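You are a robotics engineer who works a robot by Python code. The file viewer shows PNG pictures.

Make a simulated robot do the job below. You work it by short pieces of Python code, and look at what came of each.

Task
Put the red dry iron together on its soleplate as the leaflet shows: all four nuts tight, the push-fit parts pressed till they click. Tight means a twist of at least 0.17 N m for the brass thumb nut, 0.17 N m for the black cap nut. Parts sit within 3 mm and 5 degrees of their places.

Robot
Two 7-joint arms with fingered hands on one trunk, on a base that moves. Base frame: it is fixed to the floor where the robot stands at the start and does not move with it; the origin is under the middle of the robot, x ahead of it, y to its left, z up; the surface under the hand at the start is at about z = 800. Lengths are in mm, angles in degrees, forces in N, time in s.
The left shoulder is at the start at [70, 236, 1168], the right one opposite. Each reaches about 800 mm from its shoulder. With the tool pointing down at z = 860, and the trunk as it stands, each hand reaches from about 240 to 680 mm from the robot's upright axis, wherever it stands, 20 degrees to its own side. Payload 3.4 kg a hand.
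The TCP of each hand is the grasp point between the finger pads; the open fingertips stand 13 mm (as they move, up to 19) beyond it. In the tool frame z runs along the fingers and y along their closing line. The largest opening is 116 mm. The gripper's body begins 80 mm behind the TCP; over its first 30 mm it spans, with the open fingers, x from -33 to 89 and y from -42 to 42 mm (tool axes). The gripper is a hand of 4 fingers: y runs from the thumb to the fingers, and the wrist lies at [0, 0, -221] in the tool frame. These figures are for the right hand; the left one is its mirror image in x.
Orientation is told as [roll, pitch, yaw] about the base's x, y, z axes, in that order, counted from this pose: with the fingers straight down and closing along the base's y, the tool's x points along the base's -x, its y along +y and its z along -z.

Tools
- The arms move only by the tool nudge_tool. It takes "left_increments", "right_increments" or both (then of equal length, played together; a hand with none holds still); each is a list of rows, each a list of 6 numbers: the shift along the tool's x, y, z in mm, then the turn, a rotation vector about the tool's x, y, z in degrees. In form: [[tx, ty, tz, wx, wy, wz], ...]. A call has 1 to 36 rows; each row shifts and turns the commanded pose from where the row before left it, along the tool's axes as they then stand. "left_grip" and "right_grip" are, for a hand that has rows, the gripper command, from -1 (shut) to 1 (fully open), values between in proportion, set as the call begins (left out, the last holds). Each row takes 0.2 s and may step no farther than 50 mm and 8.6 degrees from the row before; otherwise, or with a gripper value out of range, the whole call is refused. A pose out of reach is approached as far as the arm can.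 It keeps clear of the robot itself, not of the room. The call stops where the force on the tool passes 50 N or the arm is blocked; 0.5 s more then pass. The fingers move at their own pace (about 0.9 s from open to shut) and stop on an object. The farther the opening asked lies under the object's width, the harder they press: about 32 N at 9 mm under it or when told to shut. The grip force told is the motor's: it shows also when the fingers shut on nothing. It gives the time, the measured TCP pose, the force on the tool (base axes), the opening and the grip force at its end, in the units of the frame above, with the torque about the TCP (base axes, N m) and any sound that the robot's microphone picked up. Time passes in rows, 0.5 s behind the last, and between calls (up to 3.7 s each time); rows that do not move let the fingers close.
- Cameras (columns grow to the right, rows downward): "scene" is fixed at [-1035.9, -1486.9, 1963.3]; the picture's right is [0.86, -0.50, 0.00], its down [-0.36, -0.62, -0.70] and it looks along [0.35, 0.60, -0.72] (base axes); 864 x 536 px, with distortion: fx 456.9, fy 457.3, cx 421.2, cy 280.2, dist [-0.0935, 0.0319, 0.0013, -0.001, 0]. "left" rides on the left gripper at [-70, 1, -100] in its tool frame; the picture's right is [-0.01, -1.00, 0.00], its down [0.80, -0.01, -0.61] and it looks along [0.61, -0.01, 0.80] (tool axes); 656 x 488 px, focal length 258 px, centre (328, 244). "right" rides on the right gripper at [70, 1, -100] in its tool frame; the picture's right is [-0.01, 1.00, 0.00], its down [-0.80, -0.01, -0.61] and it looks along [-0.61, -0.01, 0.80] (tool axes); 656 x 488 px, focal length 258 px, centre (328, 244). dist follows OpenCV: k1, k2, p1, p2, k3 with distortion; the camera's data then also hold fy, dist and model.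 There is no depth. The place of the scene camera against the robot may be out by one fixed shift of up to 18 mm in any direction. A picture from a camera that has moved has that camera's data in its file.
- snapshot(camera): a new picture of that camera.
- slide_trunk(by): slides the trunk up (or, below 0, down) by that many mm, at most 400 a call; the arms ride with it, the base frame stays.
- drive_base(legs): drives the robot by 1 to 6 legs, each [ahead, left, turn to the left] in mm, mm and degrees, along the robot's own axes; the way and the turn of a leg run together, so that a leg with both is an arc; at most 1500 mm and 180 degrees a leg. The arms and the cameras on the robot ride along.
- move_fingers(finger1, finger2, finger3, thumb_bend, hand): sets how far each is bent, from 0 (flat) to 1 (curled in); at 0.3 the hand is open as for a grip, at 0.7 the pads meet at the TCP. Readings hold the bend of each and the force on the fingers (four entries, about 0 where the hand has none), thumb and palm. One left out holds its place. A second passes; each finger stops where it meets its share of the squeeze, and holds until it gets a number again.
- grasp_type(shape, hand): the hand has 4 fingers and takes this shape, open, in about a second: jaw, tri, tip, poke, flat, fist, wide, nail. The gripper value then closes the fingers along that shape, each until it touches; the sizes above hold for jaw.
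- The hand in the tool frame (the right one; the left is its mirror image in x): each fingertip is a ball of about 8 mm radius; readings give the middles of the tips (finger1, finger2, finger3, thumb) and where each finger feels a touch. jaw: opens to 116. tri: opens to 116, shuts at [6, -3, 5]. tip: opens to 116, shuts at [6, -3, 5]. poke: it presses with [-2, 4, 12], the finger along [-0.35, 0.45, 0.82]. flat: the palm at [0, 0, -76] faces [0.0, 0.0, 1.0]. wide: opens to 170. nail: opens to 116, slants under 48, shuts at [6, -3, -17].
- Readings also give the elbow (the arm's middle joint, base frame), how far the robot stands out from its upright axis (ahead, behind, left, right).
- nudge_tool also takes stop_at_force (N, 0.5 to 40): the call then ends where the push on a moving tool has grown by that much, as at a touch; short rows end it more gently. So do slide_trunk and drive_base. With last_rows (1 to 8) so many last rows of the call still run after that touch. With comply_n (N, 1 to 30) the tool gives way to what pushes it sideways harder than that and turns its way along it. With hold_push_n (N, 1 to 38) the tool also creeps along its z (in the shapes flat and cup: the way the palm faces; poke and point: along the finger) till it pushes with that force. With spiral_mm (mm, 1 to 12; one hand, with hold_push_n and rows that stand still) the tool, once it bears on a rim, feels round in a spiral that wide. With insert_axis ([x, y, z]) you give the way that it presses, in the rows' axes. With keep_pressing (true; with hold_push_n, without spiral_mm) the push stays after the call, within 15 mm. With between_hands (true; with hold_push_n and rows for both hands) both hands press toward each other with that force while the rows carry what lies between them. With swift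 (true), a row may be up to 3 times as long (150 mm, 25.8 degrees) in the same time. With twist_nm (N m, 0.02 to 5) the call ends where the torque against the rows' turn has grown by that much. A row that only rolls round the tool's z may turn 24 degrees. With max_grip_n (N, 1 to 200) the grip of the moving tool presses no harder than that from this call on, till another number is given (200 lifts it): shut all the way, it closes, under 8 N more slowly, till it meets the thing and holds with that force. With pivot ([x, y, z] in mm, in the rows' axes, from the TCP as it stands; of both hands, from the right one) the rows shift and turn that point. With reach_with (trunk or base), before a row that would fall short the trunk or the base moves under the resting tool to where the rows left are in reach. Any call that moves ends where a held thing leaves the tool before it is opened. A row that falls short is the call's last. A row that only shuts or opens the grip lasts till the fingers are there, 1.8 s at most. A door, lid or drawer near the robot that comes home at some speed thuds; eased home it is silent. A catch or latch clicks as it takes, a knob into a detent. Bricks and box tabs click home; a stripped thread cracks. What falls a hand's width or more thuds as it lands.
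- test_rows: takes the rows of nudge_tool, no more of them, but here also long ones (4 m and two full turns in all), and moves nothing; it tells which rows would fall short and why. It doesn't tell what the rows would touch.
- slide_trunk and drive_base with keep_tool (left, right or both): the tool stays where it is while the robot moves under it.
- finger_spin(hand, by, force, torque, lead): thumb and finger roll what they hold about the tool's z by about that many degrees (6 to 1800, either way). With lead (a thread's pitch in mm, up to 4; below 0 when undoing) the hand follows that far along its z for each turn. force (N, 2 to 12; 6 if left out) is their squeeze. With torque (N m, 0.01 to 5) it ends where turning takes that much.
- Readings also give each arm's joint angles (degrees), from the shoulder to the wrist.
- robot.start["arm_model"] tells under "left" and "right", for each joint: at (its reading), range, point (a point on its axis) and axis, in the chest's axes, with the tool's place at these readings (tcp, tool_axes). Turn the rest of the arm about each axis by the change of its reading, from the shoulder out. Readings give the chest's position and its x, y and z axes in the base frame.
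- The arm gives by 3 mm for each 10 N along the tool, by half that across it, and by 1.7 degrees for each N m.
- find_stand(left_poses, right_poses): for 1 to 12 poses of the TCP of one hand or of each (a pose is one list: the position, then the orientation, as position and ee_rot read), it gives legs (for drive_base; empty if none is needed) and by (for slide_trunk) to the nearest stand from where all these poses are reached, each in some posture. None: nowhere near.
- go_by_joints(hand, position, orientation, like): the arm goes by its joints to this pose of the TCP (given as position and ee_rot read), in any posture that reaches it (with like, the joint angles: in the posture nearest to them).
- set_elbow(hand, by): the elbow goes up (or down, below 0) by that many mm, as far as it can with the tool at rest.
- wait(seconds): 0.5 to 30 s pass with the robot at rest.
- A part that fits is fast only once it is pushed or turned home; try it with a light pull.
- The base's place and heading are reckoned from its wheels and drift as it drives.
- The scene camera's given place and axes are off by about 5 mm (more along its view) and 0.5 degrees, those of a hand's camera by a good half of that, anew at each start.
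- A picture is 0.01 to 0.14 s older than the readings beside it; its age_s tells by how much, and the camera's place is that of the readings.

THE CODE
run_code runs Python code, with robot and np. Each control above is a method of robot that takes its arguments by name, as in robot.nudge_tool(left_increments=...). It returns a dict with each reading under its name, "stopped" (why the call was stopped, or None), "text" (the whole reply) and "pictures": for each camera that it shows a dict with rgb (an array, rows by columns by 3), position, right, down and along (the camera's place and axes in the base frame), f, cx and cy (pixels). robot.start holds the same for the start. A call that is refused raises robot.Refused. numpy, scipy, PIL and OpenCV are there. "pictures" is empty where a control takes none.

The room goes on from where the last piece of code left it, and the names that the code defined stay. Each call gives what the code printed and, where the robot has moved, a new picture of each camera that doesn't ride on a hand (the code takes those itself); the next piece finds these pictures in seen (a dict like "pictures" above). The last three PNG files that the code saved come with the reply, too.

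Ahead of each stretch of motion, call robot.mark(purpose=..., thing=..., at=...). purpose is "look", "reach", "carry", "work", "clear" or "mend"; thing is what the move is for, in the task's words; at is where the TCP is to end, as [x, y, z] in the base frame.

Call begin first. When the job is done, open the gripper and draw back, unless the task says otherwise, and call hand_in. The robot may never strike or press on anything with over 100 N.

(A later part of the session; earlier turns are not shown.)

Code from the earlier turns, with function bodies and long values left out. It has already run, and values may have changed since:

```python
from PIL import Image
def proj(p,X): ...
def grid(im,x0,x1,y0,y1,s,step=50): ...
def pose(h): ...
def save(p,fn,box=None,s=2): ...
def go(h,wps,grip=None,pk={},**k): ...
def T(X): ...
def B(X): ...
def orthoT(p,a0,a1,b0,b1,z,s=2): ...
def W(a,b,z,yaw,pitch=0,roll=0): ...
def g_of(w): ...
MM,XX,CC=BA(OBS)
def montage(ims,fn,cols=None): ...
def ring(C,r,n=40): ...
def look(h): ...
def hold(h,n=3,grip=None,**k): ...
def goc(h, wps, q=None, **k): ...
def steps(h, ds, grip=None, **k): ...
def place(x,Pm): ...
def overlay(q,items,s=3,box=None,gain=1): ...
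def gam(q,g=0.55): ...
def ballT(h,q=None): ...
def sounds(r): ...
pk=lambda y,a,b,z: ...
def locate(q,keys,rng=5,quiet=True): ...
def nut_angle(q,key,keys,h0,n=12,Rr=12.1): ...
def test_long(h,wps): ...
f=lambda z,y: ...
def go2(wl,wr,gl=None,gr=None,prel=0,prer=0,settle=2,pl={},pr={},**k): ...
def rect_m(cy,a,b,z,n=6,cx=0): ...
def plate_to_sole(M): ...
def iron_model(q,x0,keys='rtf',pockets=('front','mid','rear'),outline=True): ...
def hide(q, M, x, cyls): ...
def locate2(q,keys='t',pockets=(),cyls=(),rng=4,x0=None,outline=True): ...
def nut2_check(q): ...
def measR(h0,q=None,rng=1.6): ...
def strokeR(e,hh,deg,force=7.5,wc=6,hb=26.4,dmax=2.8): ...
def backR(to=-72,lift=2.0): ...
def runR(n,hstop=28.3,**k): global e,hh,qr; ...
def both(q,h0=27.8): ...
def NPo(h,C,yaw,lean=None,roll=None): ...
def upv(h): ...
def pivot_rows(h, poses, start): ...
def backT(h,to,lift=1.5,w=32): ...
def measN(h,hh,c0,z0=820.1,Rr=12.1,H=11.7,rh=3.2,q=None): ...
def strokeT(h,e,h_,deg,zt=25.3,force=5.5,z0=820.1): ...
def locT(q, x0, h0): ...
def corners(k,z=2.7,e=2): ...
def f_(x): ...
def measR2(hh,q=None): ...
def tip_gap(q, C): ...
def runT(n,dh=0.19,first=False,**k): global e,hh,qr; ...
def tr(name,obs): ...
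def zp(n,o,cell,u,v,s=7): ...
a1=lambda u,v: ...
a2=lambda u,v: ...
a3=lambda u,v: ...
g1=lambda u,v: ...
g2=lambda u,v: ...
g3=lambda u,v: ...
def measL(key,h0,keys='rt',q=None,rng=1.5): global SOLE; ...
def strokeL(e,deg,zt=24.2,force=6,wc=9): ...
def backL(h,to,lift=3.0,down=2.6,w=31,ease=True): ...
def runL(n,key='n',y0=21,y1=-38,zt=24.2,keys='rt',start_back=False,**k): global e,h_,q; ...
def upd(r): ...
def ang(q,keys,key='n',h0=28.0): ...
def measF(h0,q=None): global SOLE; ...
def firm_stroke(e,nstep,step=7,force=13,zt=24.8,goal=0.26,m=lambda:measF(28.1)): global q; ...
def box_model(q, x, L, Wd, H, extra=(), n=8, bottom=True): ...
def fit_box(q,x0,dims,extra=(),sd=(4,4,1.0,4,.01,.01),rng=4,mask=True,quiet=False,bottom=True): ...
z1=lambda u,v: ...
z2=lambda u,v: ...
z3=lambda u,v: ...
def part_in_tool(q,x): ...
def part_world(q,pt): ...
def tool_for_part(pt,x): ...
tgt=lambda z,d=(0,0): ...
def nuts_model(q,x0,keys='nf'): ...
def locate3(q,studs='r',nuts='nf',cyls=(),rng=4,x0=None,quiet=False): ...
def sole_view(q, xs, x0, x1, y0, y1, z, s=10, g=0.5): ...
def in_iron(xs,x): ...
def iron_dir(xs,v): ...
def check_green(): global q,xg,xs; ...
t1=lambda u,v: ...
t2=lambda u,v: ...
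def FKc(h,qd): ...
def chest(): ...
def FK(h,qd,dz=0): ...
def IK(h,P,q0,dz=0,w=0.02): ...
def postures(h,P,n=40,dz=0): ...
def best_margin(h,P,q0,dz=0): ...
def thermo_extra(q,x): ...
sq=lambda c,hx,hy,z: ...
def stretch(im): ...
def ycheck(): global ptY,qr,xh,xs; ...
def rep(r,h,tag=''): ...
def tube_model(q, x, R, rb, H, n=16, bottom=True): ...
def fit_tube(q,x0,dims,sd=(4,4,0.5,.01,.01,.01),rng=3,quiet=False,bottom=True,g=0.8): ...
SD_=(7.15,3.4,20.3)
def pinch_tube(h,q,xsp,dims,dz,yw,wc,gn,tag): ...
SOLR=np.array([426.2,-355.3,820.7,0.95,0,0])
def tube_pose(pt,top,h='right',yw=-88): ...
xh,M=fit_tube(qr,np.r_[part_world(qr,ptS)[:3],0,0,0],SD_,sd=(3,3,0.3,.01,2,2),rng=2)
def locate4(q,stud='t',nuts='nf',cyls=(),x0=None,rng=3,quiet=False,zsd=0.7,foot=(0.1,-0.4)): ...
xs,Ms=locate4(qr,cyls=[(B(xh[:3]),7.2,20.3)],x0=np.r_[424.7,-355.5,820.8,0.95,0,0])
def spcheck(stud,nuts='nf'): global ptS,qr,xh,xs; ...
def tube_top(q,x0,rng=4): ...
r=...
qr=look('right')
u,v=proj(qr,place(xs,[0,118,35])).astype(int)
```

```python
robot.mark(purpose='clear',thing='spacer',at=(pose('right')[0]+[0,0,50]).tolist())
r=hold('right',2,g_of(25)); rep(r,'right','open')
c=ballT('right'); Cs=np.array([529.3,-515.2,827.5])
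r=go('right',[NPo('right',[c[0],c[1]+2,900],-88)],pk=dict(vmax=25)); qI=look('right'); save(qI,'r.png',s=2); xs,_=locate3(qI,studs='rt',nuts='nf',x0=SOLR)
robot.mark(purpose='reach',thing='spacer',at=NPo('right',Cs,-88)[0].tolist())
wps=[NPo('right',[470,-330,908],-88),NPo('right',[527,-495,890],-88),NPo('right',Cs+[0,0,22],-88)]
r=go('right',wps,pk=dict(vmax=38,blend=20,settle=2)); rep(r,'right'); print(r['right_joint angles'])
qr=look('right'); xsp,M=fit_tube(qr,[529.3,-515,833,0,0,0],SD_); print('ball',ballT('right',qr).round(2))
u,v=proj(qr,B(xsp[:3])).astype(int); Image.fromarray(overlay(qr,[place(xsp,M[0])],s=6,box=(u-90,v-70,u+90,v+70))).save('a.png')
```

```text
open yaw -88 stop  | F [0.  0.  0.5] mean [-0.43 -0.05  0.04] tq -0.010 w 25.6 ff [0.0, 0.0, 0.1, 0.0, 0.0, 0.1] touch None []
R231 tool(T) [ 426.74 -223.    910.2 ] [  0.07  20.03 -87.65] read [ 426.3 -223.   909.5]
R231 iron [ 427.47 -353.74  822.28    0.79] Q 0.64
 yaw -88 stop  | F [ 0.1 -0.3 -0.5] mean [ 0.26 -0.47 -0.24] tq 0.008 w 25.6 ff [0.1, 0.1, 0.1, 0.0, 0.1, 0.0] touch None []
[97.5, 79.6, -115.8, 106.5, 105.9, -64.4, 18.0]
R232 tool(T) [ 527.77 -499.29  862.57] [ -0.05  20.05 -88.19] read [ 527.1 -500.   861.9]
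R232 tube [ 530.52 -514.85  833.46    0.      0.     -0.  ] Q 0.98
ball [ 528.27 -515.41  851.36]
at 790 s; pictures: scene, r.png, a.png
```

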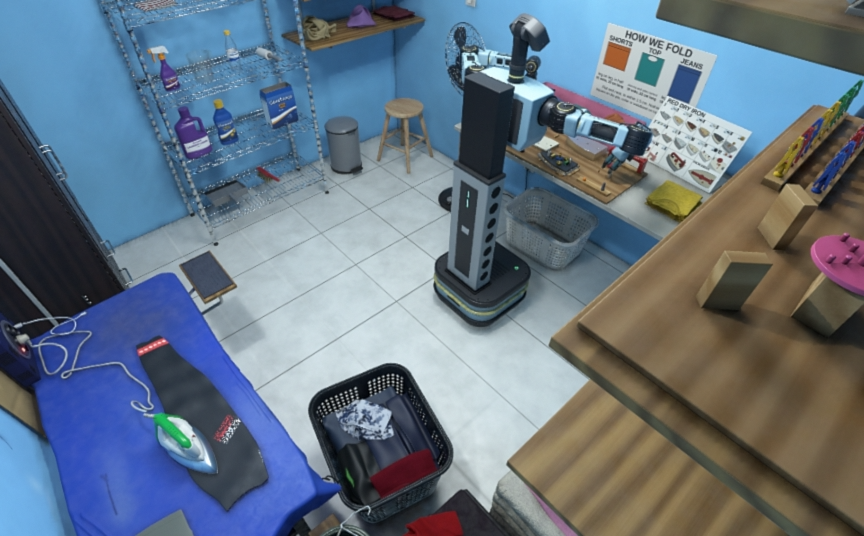

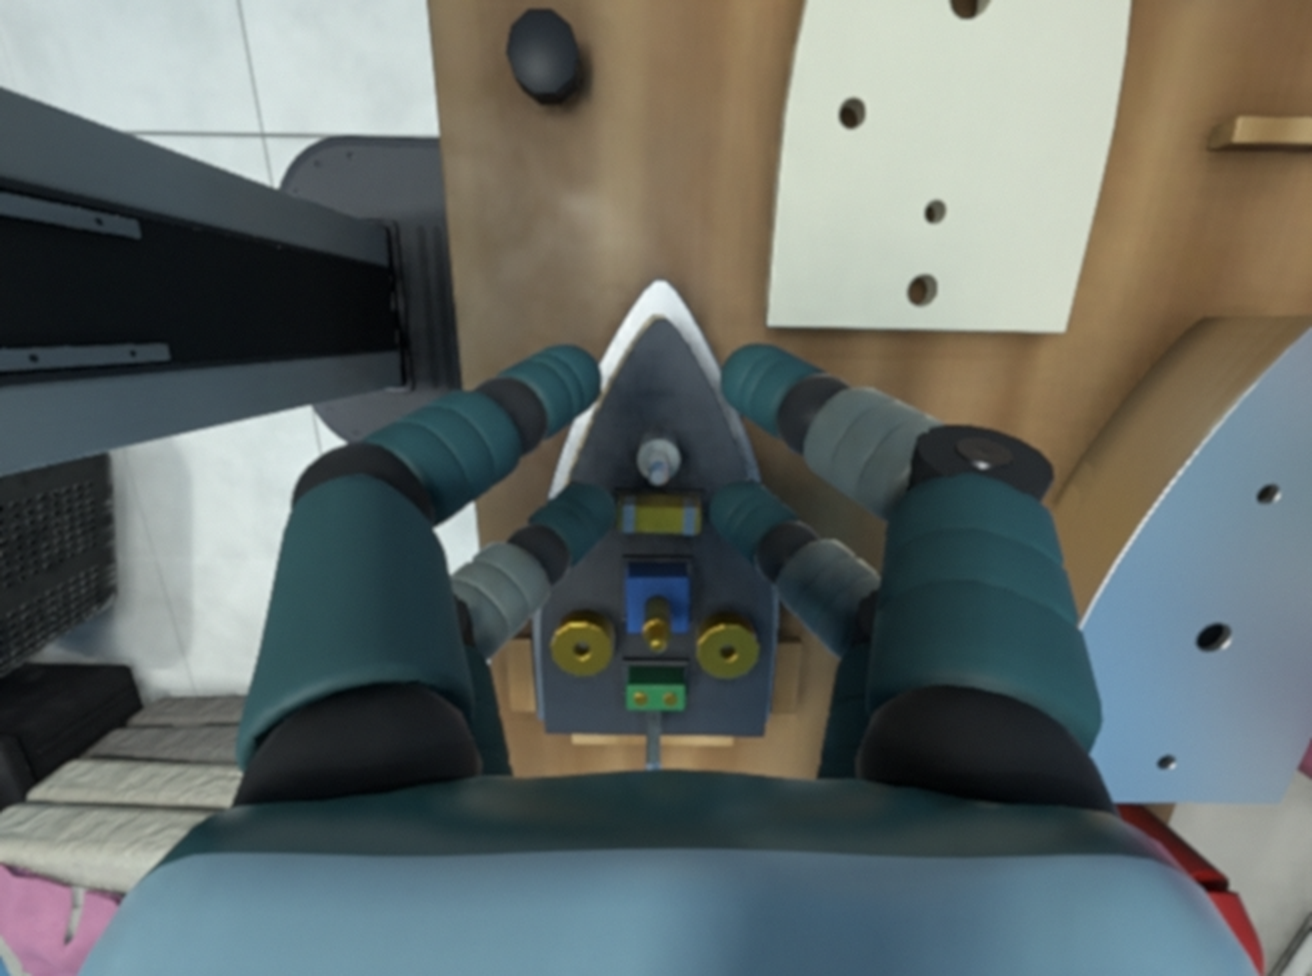

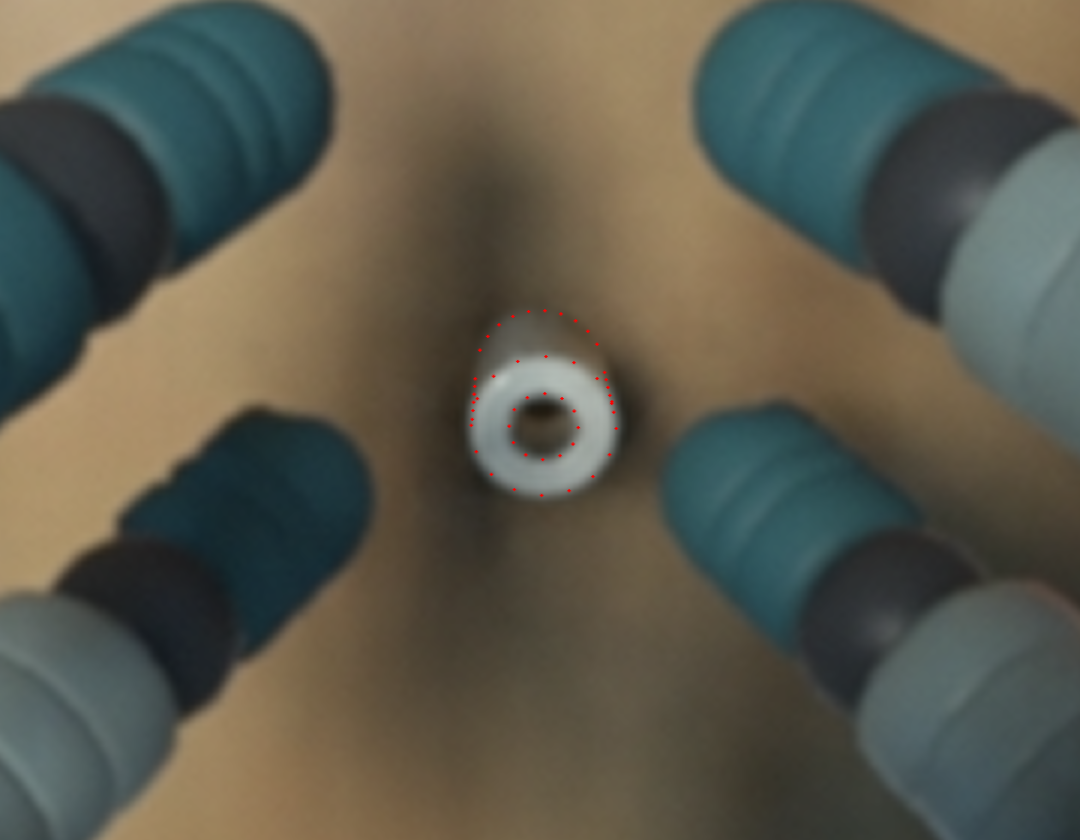

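```python
qr,xsp,M=pinch_tube('right',qr,np.r_[xsp[:2],833.2,0,0,0],SD_,5.5,-88,4,4.5,'spacer')
ptS=part_in_tool(qr,np.r_[xsp[:3],0,0,0])
SOLR=np.array([426.6,-355.4,820.8,0.85,0,0]); St=T(place(SOLR,[0,0,56.2]))
wps=[tube_pose(ptS,[529,-512,885]),tube_pose(ptS,[480,-430,925]),tube_pose(ptS,St+[4,-10,55]),tube_pose(ptS,St+[0,0,20.3+30])]
test_long('right',wps+[tube_pose(ptS,St+[0,0,-21])])
u,v=proj(qr,B(xsp[:3])).astype(int); Image.fromarray(overlay(qr,[place(xsp,M[0])],s=7,box=(u-70,v-90,u+70,v+50))).save('a.png')
```

```text
down yaw -88 stop  | F [-0.3 -0.8  0.1] mean [ 0.54 -0.09 -0.49] tq 0.036 w 25.6 ff [0.1, 0.1, 0.0, 0.0, 0.0, 0.0] touch None []
R233 tool(T) [ 528.97 -499.27  838.72] [ -0.04  20.11 -88.21] read [ 529.  -499.6  837.5]
R233 tube [ 530.05 -515.39  833.64    0.      0.     -0.  ] Q 0.92
err [ 0.58 -0.    0.65]
pinch yaw -88 stop  | F [1.7 0.4 0.6] mean [ 0.87 -0.22 -0.08] tq -0.028 w 6.1 ff [0.0, 4.9, 4.1, 0.1, 0.0, 0.1] touch [None, [-17.9, 7.7, 5.5], [-19.1, -7.6, 3.7], None] []
[[19.4, 6.0, 2.1], [-19.8, 12.8, 5.1], [-19.2, -13.4, 3.9], [18.9, -6.9, 2.7]]
R234 tool(T) [ 529.49 -499.    839.22] [ -0.02  20.09 -88.17] read [ 529.4 -499.4  838. ]
R234 tube [ 529.33 -515.3   833.57    0.     -3.39    2.43] Q 0.89
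in tool [-17.24  -0.68  -0.28]
every row is in reach
right fingertips at the last pose, as now bent (base frame): [[480.0, -242.0, 866.0], [494.0, -274.0, 851.0], [469.0, -280.0, 851.0], [467.0, -244.0, 865.0]]
at 793 s; pictures: scene, a.png
```

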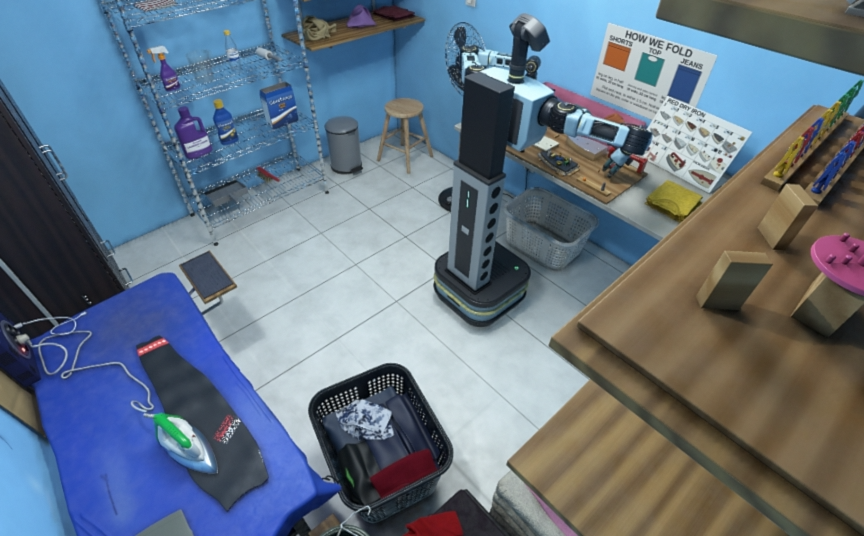

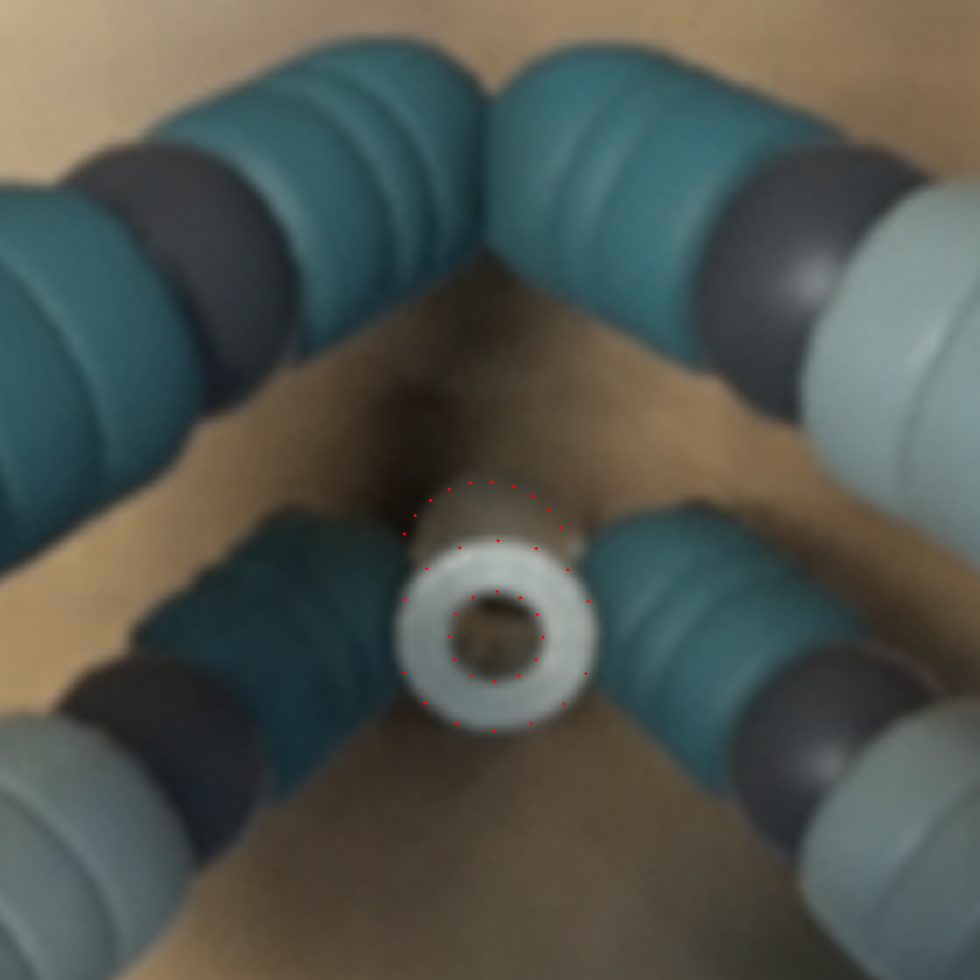

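```python
robot.mark(purpose='carry',thing='spacer',at=tube_pose(ptS,St+[0,0,-21])[0].tolist())
wps=[tube_pose(ptS,[529,-512,885]),tube_pose(ptS,[480,-430,930]),tube_pose(ptS,St+[0,-6,20.3+22])]
r=goc('right',wps,qr,pk=dict(vmax=30,blend=15,settle=2)); rep(r,'right','hover'); print(r['right_joint angles'])
xs=SOLR.copy(); top,bot=spcheck('r'); save(qr,'r.png',s=2)
```

```text
hover yaw -88 stop  | F [-0.1 -0.4 -0.1] mean [-0.16  0.46  0.08] tq -0.009 w 4.0 ff [0.0, 4.5, 4.6, 0.0, 0.0, 0.0] touch [None, [-18.0, 6.9, 5.7], [-19.4, -5.2, 5.0], None] []
[103.9, 77.0, -113.3, 141.5, 94.2, -64.1, 59.2]
R235 tool(T) [ 426.58 -345.87  921.97] [  0.08  19.82 -87.7 ] read [ 425.3 -344.4  922.5]
R235 tube [ 426.71 -360.98  916.31   -0.      1.07   -2.22] Q 0.94
R235 iron [ 427.58 -355.75  820.12    1.21] Q 0.74 89
top [-0.97 -5.21 96.19] bottom [-0.18 -4.85 75.91]
at 796 s; pictures: scene, a.png, r.png
```

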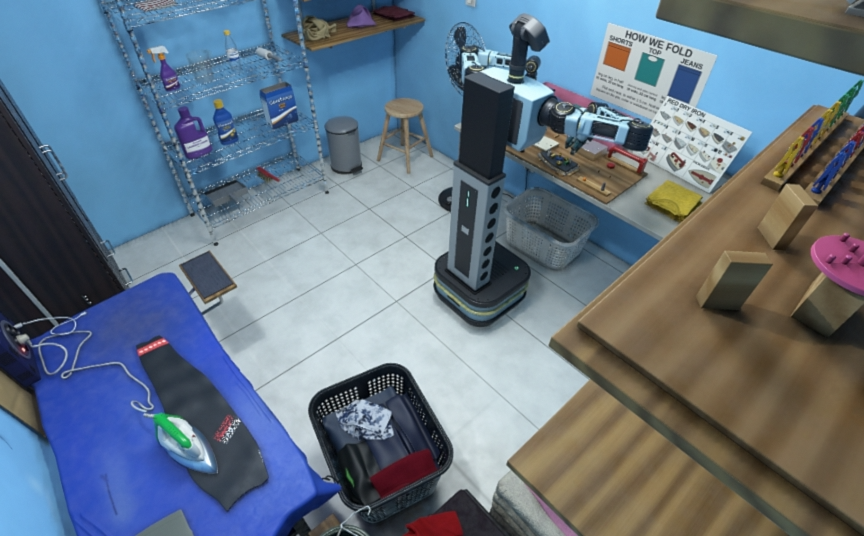

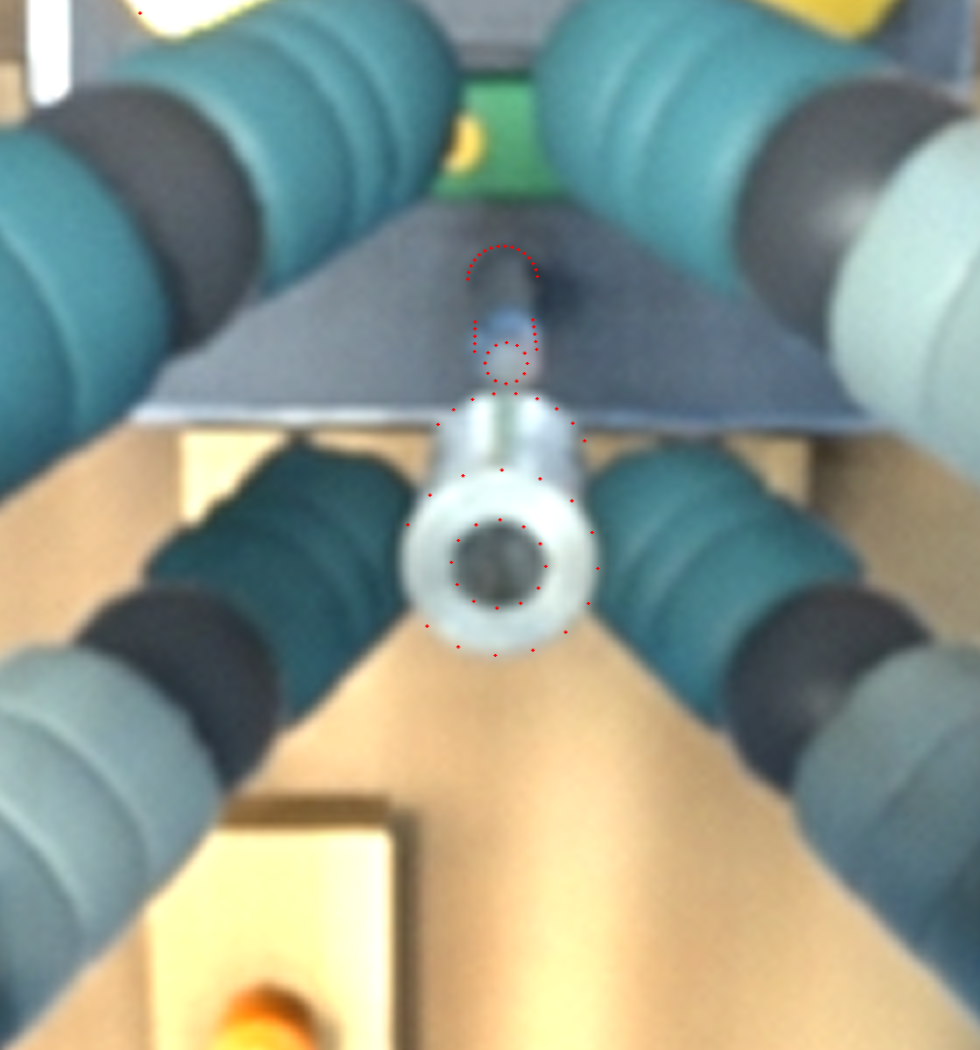

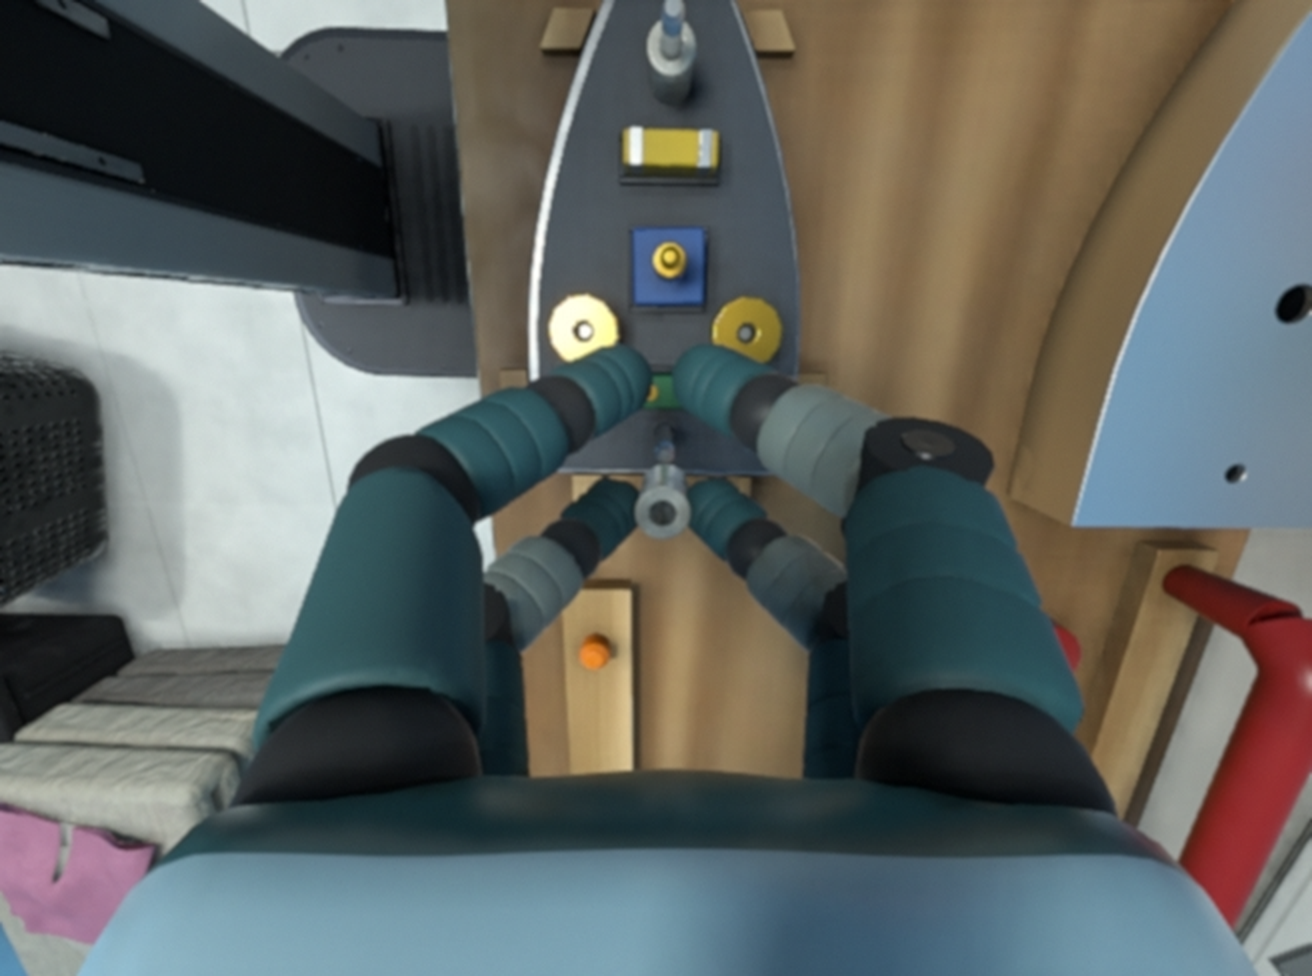

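```python
ptS=part_in_tool(qr,np.r_[xh[:3],0,0,0])
d=iron_dir(xs,[0.2,4.9,-17.3])
r=steps('right',[d*[0.5,0.5,0.3],d*[0.4,0.4,0.45],d*[0.1,0.1,0.25],[0,0,0],[0,0,0]]); top,bot=spcheck('r')
```

```text
R236 tool(T) [ 425.89 -339.28  904.96] [  0.16  19.85 -87.75] read [ 426.7 -338.7  905.3]
R236 tube [ 425.88 -355.12  899.25    0.      0.75   -1.09] Q 1.00
R236 iron [ 426.63 -354.18  820.31    0.85] Q 0.72 47
top [-0.77 -0.93 78.94] bottom [-0.38 -0.67 58.64]
at 798 s; pictures: scene, a.png
```

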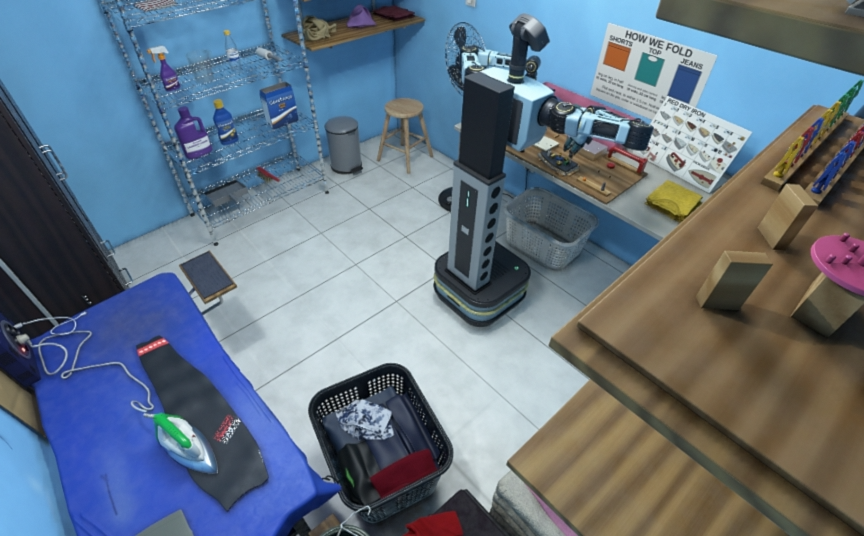

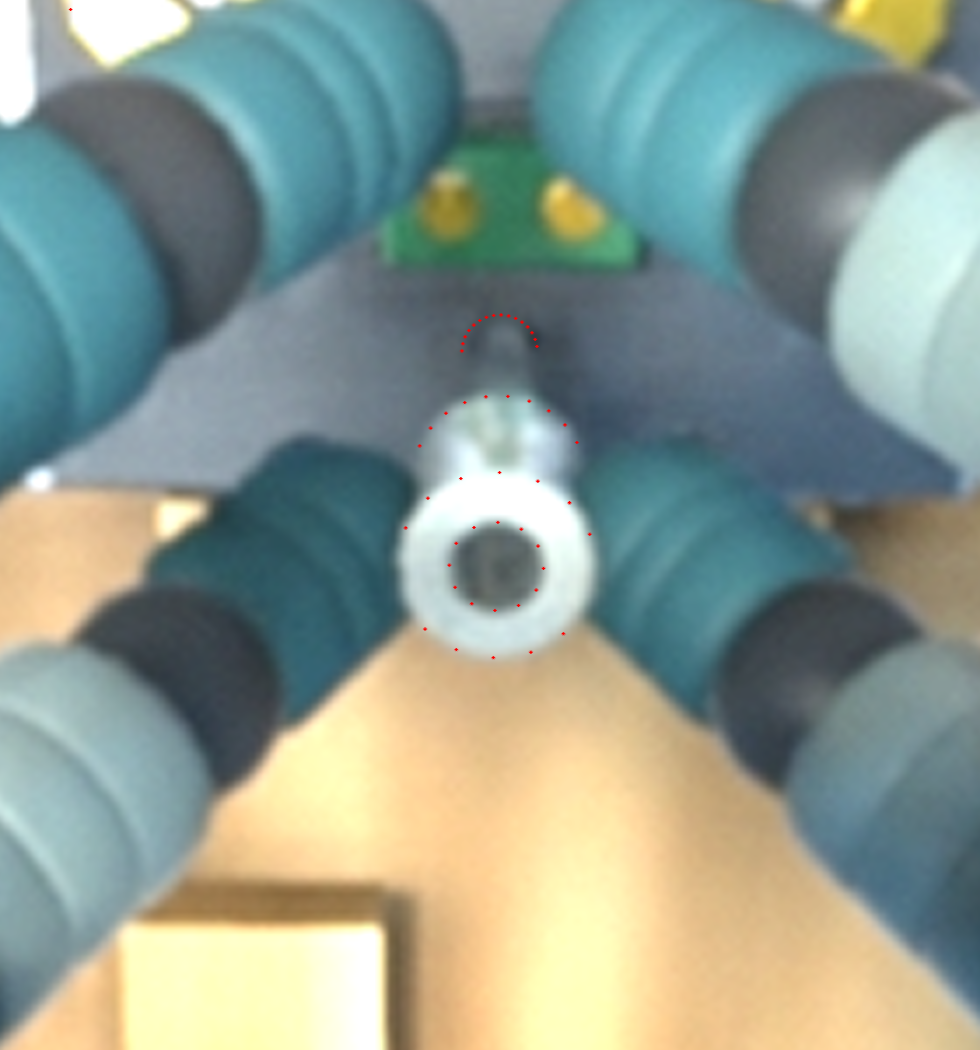

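```python
d=iron_dir(xs,[0.4,0.6,-0.4])
r=steps('right',[d,[0,0,-1.5],[0,0,-1.5],[0,0,-1.5],[0,0,-2],[0,0,-3],[0,0,-3],[0,0,0]],stop_at_force=2.5); rep(r,'right'); print(r['right_fingertips']); top,bot=spcheck('r')
```

```text
yaw -88 stop  | F [-0.1  0.  -0.4] mean None tq -0.018 w 4.5 ff [0.0, 10.8, 10.7, 0.0, 0.0, 0.1] touch [None, [-18.7, 5.9, 4.7], [-19.0, -7.4, 4.6], None] []
[[19.1, 9.9, 5.5], [-19.2, 10.2, 5.1], [-18.9, -9.5, 4.9], [19.0, -9.8, 3.9]]
R237 tool(T) [ 425.16 -338.68  893.46] [  0.12  19.89 -87.83] read [ 425.3 -338.9  894.8]
R237 tube [ 424.58 -354.94  887.75   -0.      1.72   -2.24] Q 1.00
R237 iron [ 425.55 -353.97  820.01    0.91] Q 0.82 49
top [-0.99 -0.95 67.75] bottom [-0.19 -0.36 47.47]
at 800 s; pictures: scene, a.png
```

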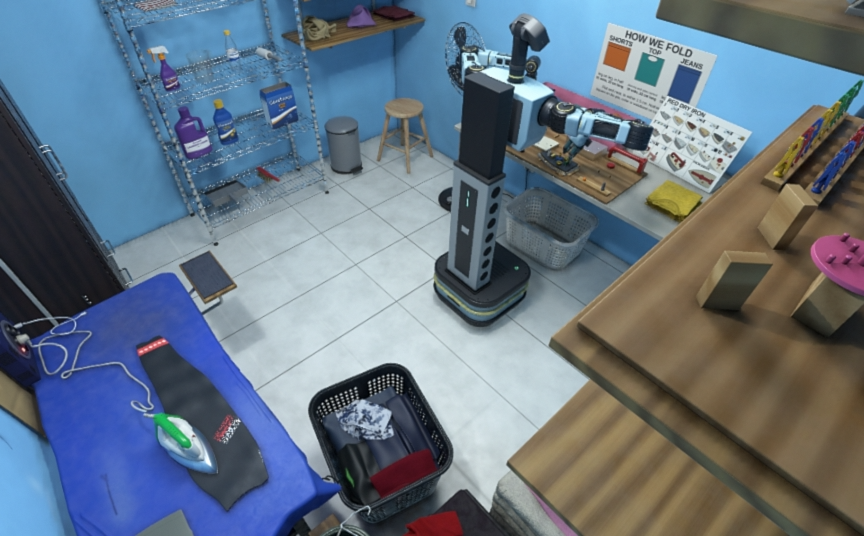

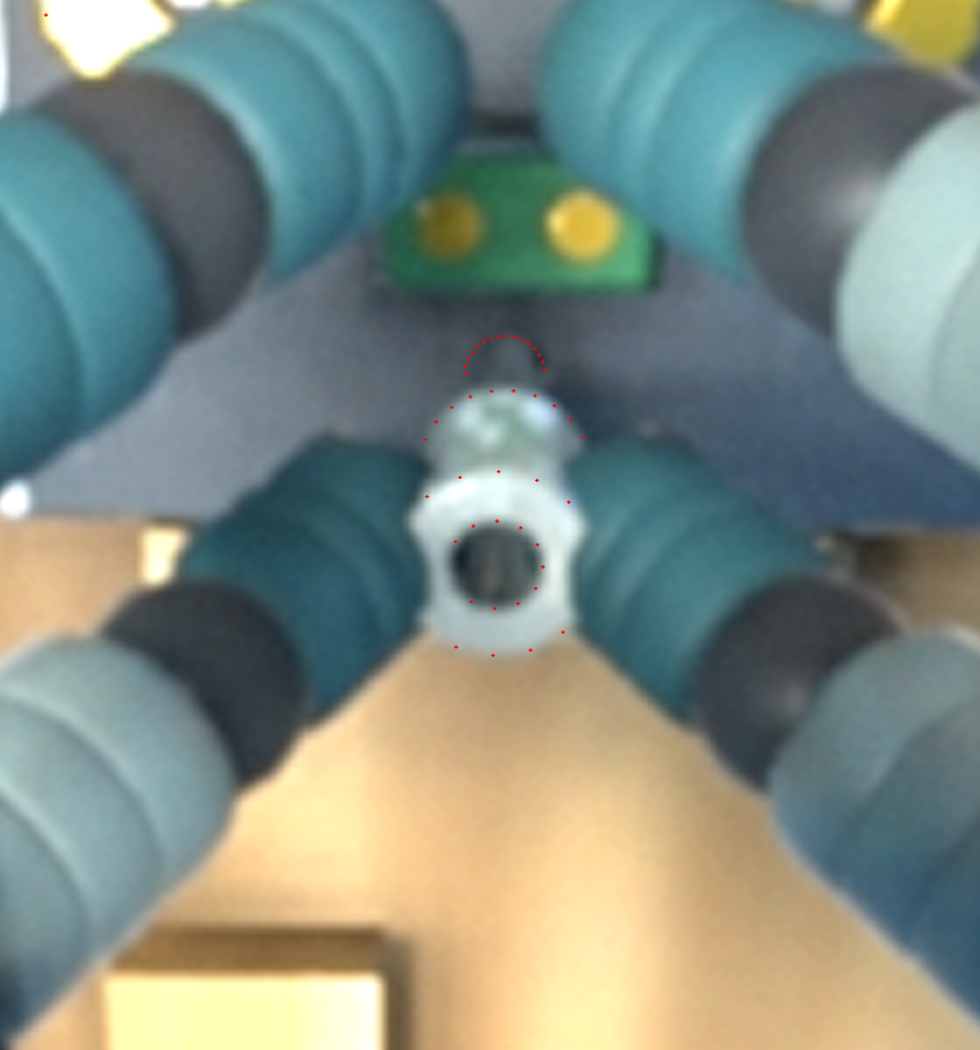

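```python
r=steps('right',[iron_dir(xs,[0.3,0.3,-4]),[0,0,-6],[0,0,-6],[0,0,-6],[0,0,-5],[0,0,-3],[0,0,-1.5],[0,0,0]],stop_at_force=3); rep(r,'right')
qr=look('right'); print('ball',in_iron(xs,ballT('right',qr)).round(1))
u,v=proj(qr,place(xs,[0,0,35])).astype(int)
Image.fromarray(overlay(gam(qr,0.8),[place(xs,[0,0,56.2]),ring(place(xs,[0,0,34.8]),7.1,16)],s=7,box=(u-70,v-70,u+70,v+70))).save('a.png')
```

```text
yaw -88 stop  | F [-0.1  0.4  0.2] mean None tq -0.008 w 4.5 ff [0.0, 10.6, 10.9, 0.0, 0.1, 0.0] touch [None, [-19.5, 6.2, 5.0], [-19.1, -7.4, 5.0], None] []
R238 tool(T) [ 426.35 -340.1   862.68] [  0.16  19.84 -87.81] read [ 427.2 -340.2  862.3]
ball [ 1.4 -2.3 31.5]
at 802 s; pictures: scene, a.png
```

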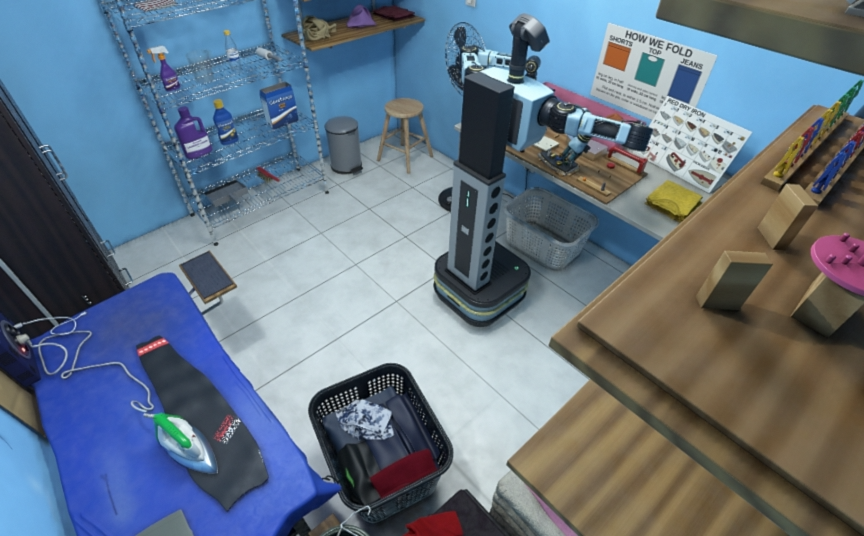

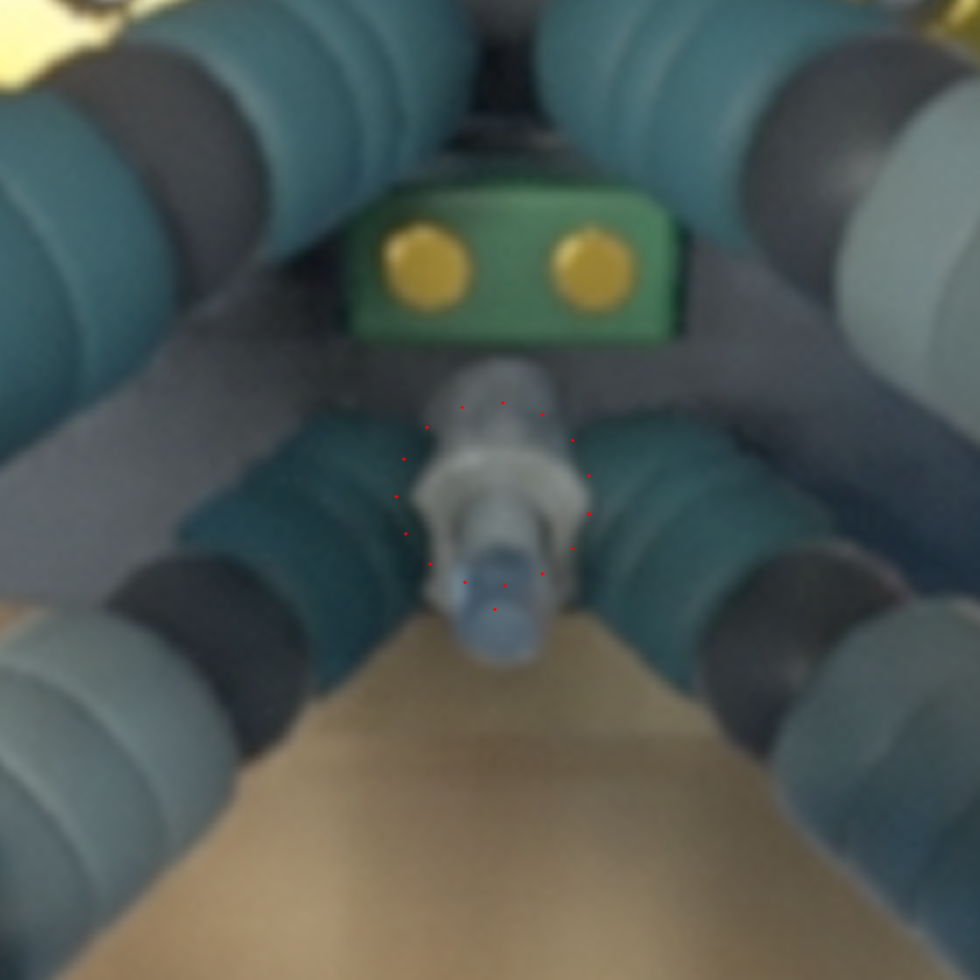

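```python
ims=[]
for n in ('R235','R231','R221','R205'):
    ims.append(grid(orthoT(CC[n],570,730,-410,-170,851,3),570,730,-410,-170,3,20))
montage(ims,'a.png',cols=2)
```

```text
at 802 s; pictures: a.png
```

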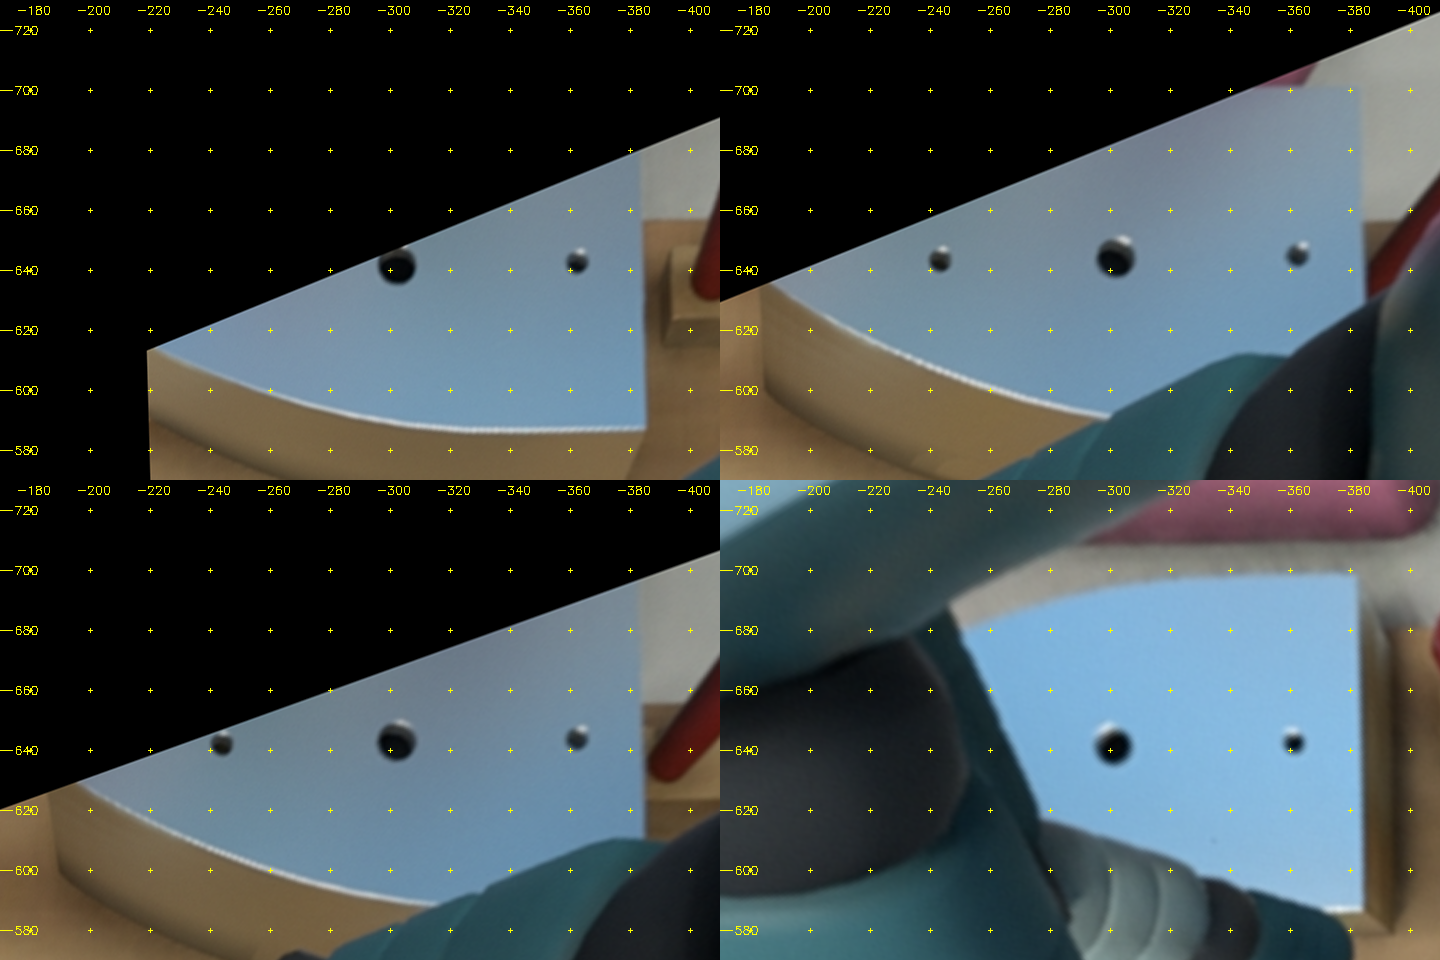

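```python
r=steps('right',[[0,0,-1],[0,0,-1]],stop_at_force=2); rep(r,'right')
robot.mark(purpose='clear',thing='spacer',at=(pose('right')[0]+[0,0,55]).tolist())
r=hold('right',2,g_of(25)); rep(r,'right','open')
c=ballT('right')
r=go('right',[NPo('right',[c[0]+2,c[1]+1,905],-88)],pk=dict(vmax=25)); qI=look('right'); save(qI,'r.png',s=2)
Pc=W(643,-306,892,-89.3)
robot.mark(purpose='reach',thing='chrome cover',at=W(643,-306,840,-89.3)[0].tolist())
wps=[W(520,-325,935,-89,10),W(630,-308,925,-89.3),Pc]
test_long('right',wps+[W(643,-306,840,-89.3)])
r=go('right',wps,grip=1.0,pk=dict(vmax=38,blend=20,settle=2),max_grip_n=14); rep(r,'right'); print(r['right_joint angles'],r['right_fingertips'])
qr=look('right'); save(qr,'a.png',s=2)
```

```text
yaw -88 stop  | F [-0.5  1.5  0.7] mean None tq 0.006 w 4.5 ff [0.1, 10.8, 10.8, 0.1, 0.0, 0.1] touch [None, [-18.4, 6.0, 4.9], [-18.3, -6.7, 4.9], None] []
open yaw -88 stop  | F [-0.2  1.3 -0.5] mean [-0.17  0.7  -0.12] tq -0.048 w 25.4 ff [0.0, 0.1, 0.1, 0.1, 0.1, 0.1] touch None []
R239 tool(T) [ 427.83 -339.11  913.5 ] [ -0.23  20.18 -88.05] read [ 430.4 -339.   914. ]
every row is in reach
right fingertips at the last pose, as now bent (base frame): [[702.0, -170.0, 836.0], [708.0, -207.0, 837.0], [667.0, -215.0, 836.0], [661.0, -178.0, 837.0]]
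 yaw -89 stop  | F [1.  0.3 0.8] mean [1.06 0.19 0.07] tq -0.009 w 114.0 ff [0.0, 0.0, 0.0, 0.0, 0.0, 0.0] touch None []
[96.9, 27.8, -109.8, 82.2, 98.3, -74.6, 51.6] [[19.3, 65.4, 4.9], [-18.7, 66.5, 4.5], [-19.3, -65.3, 5.1], [19.2, -66.0, 3.8]]
R240 tool(T) [ 642.02 -306.18  894.2 ] [ -0.03  -0.25 -89.35] read [ 642.9 -305.7  893.1]
at 808 s; pictures: scene, r.png, a.png
```

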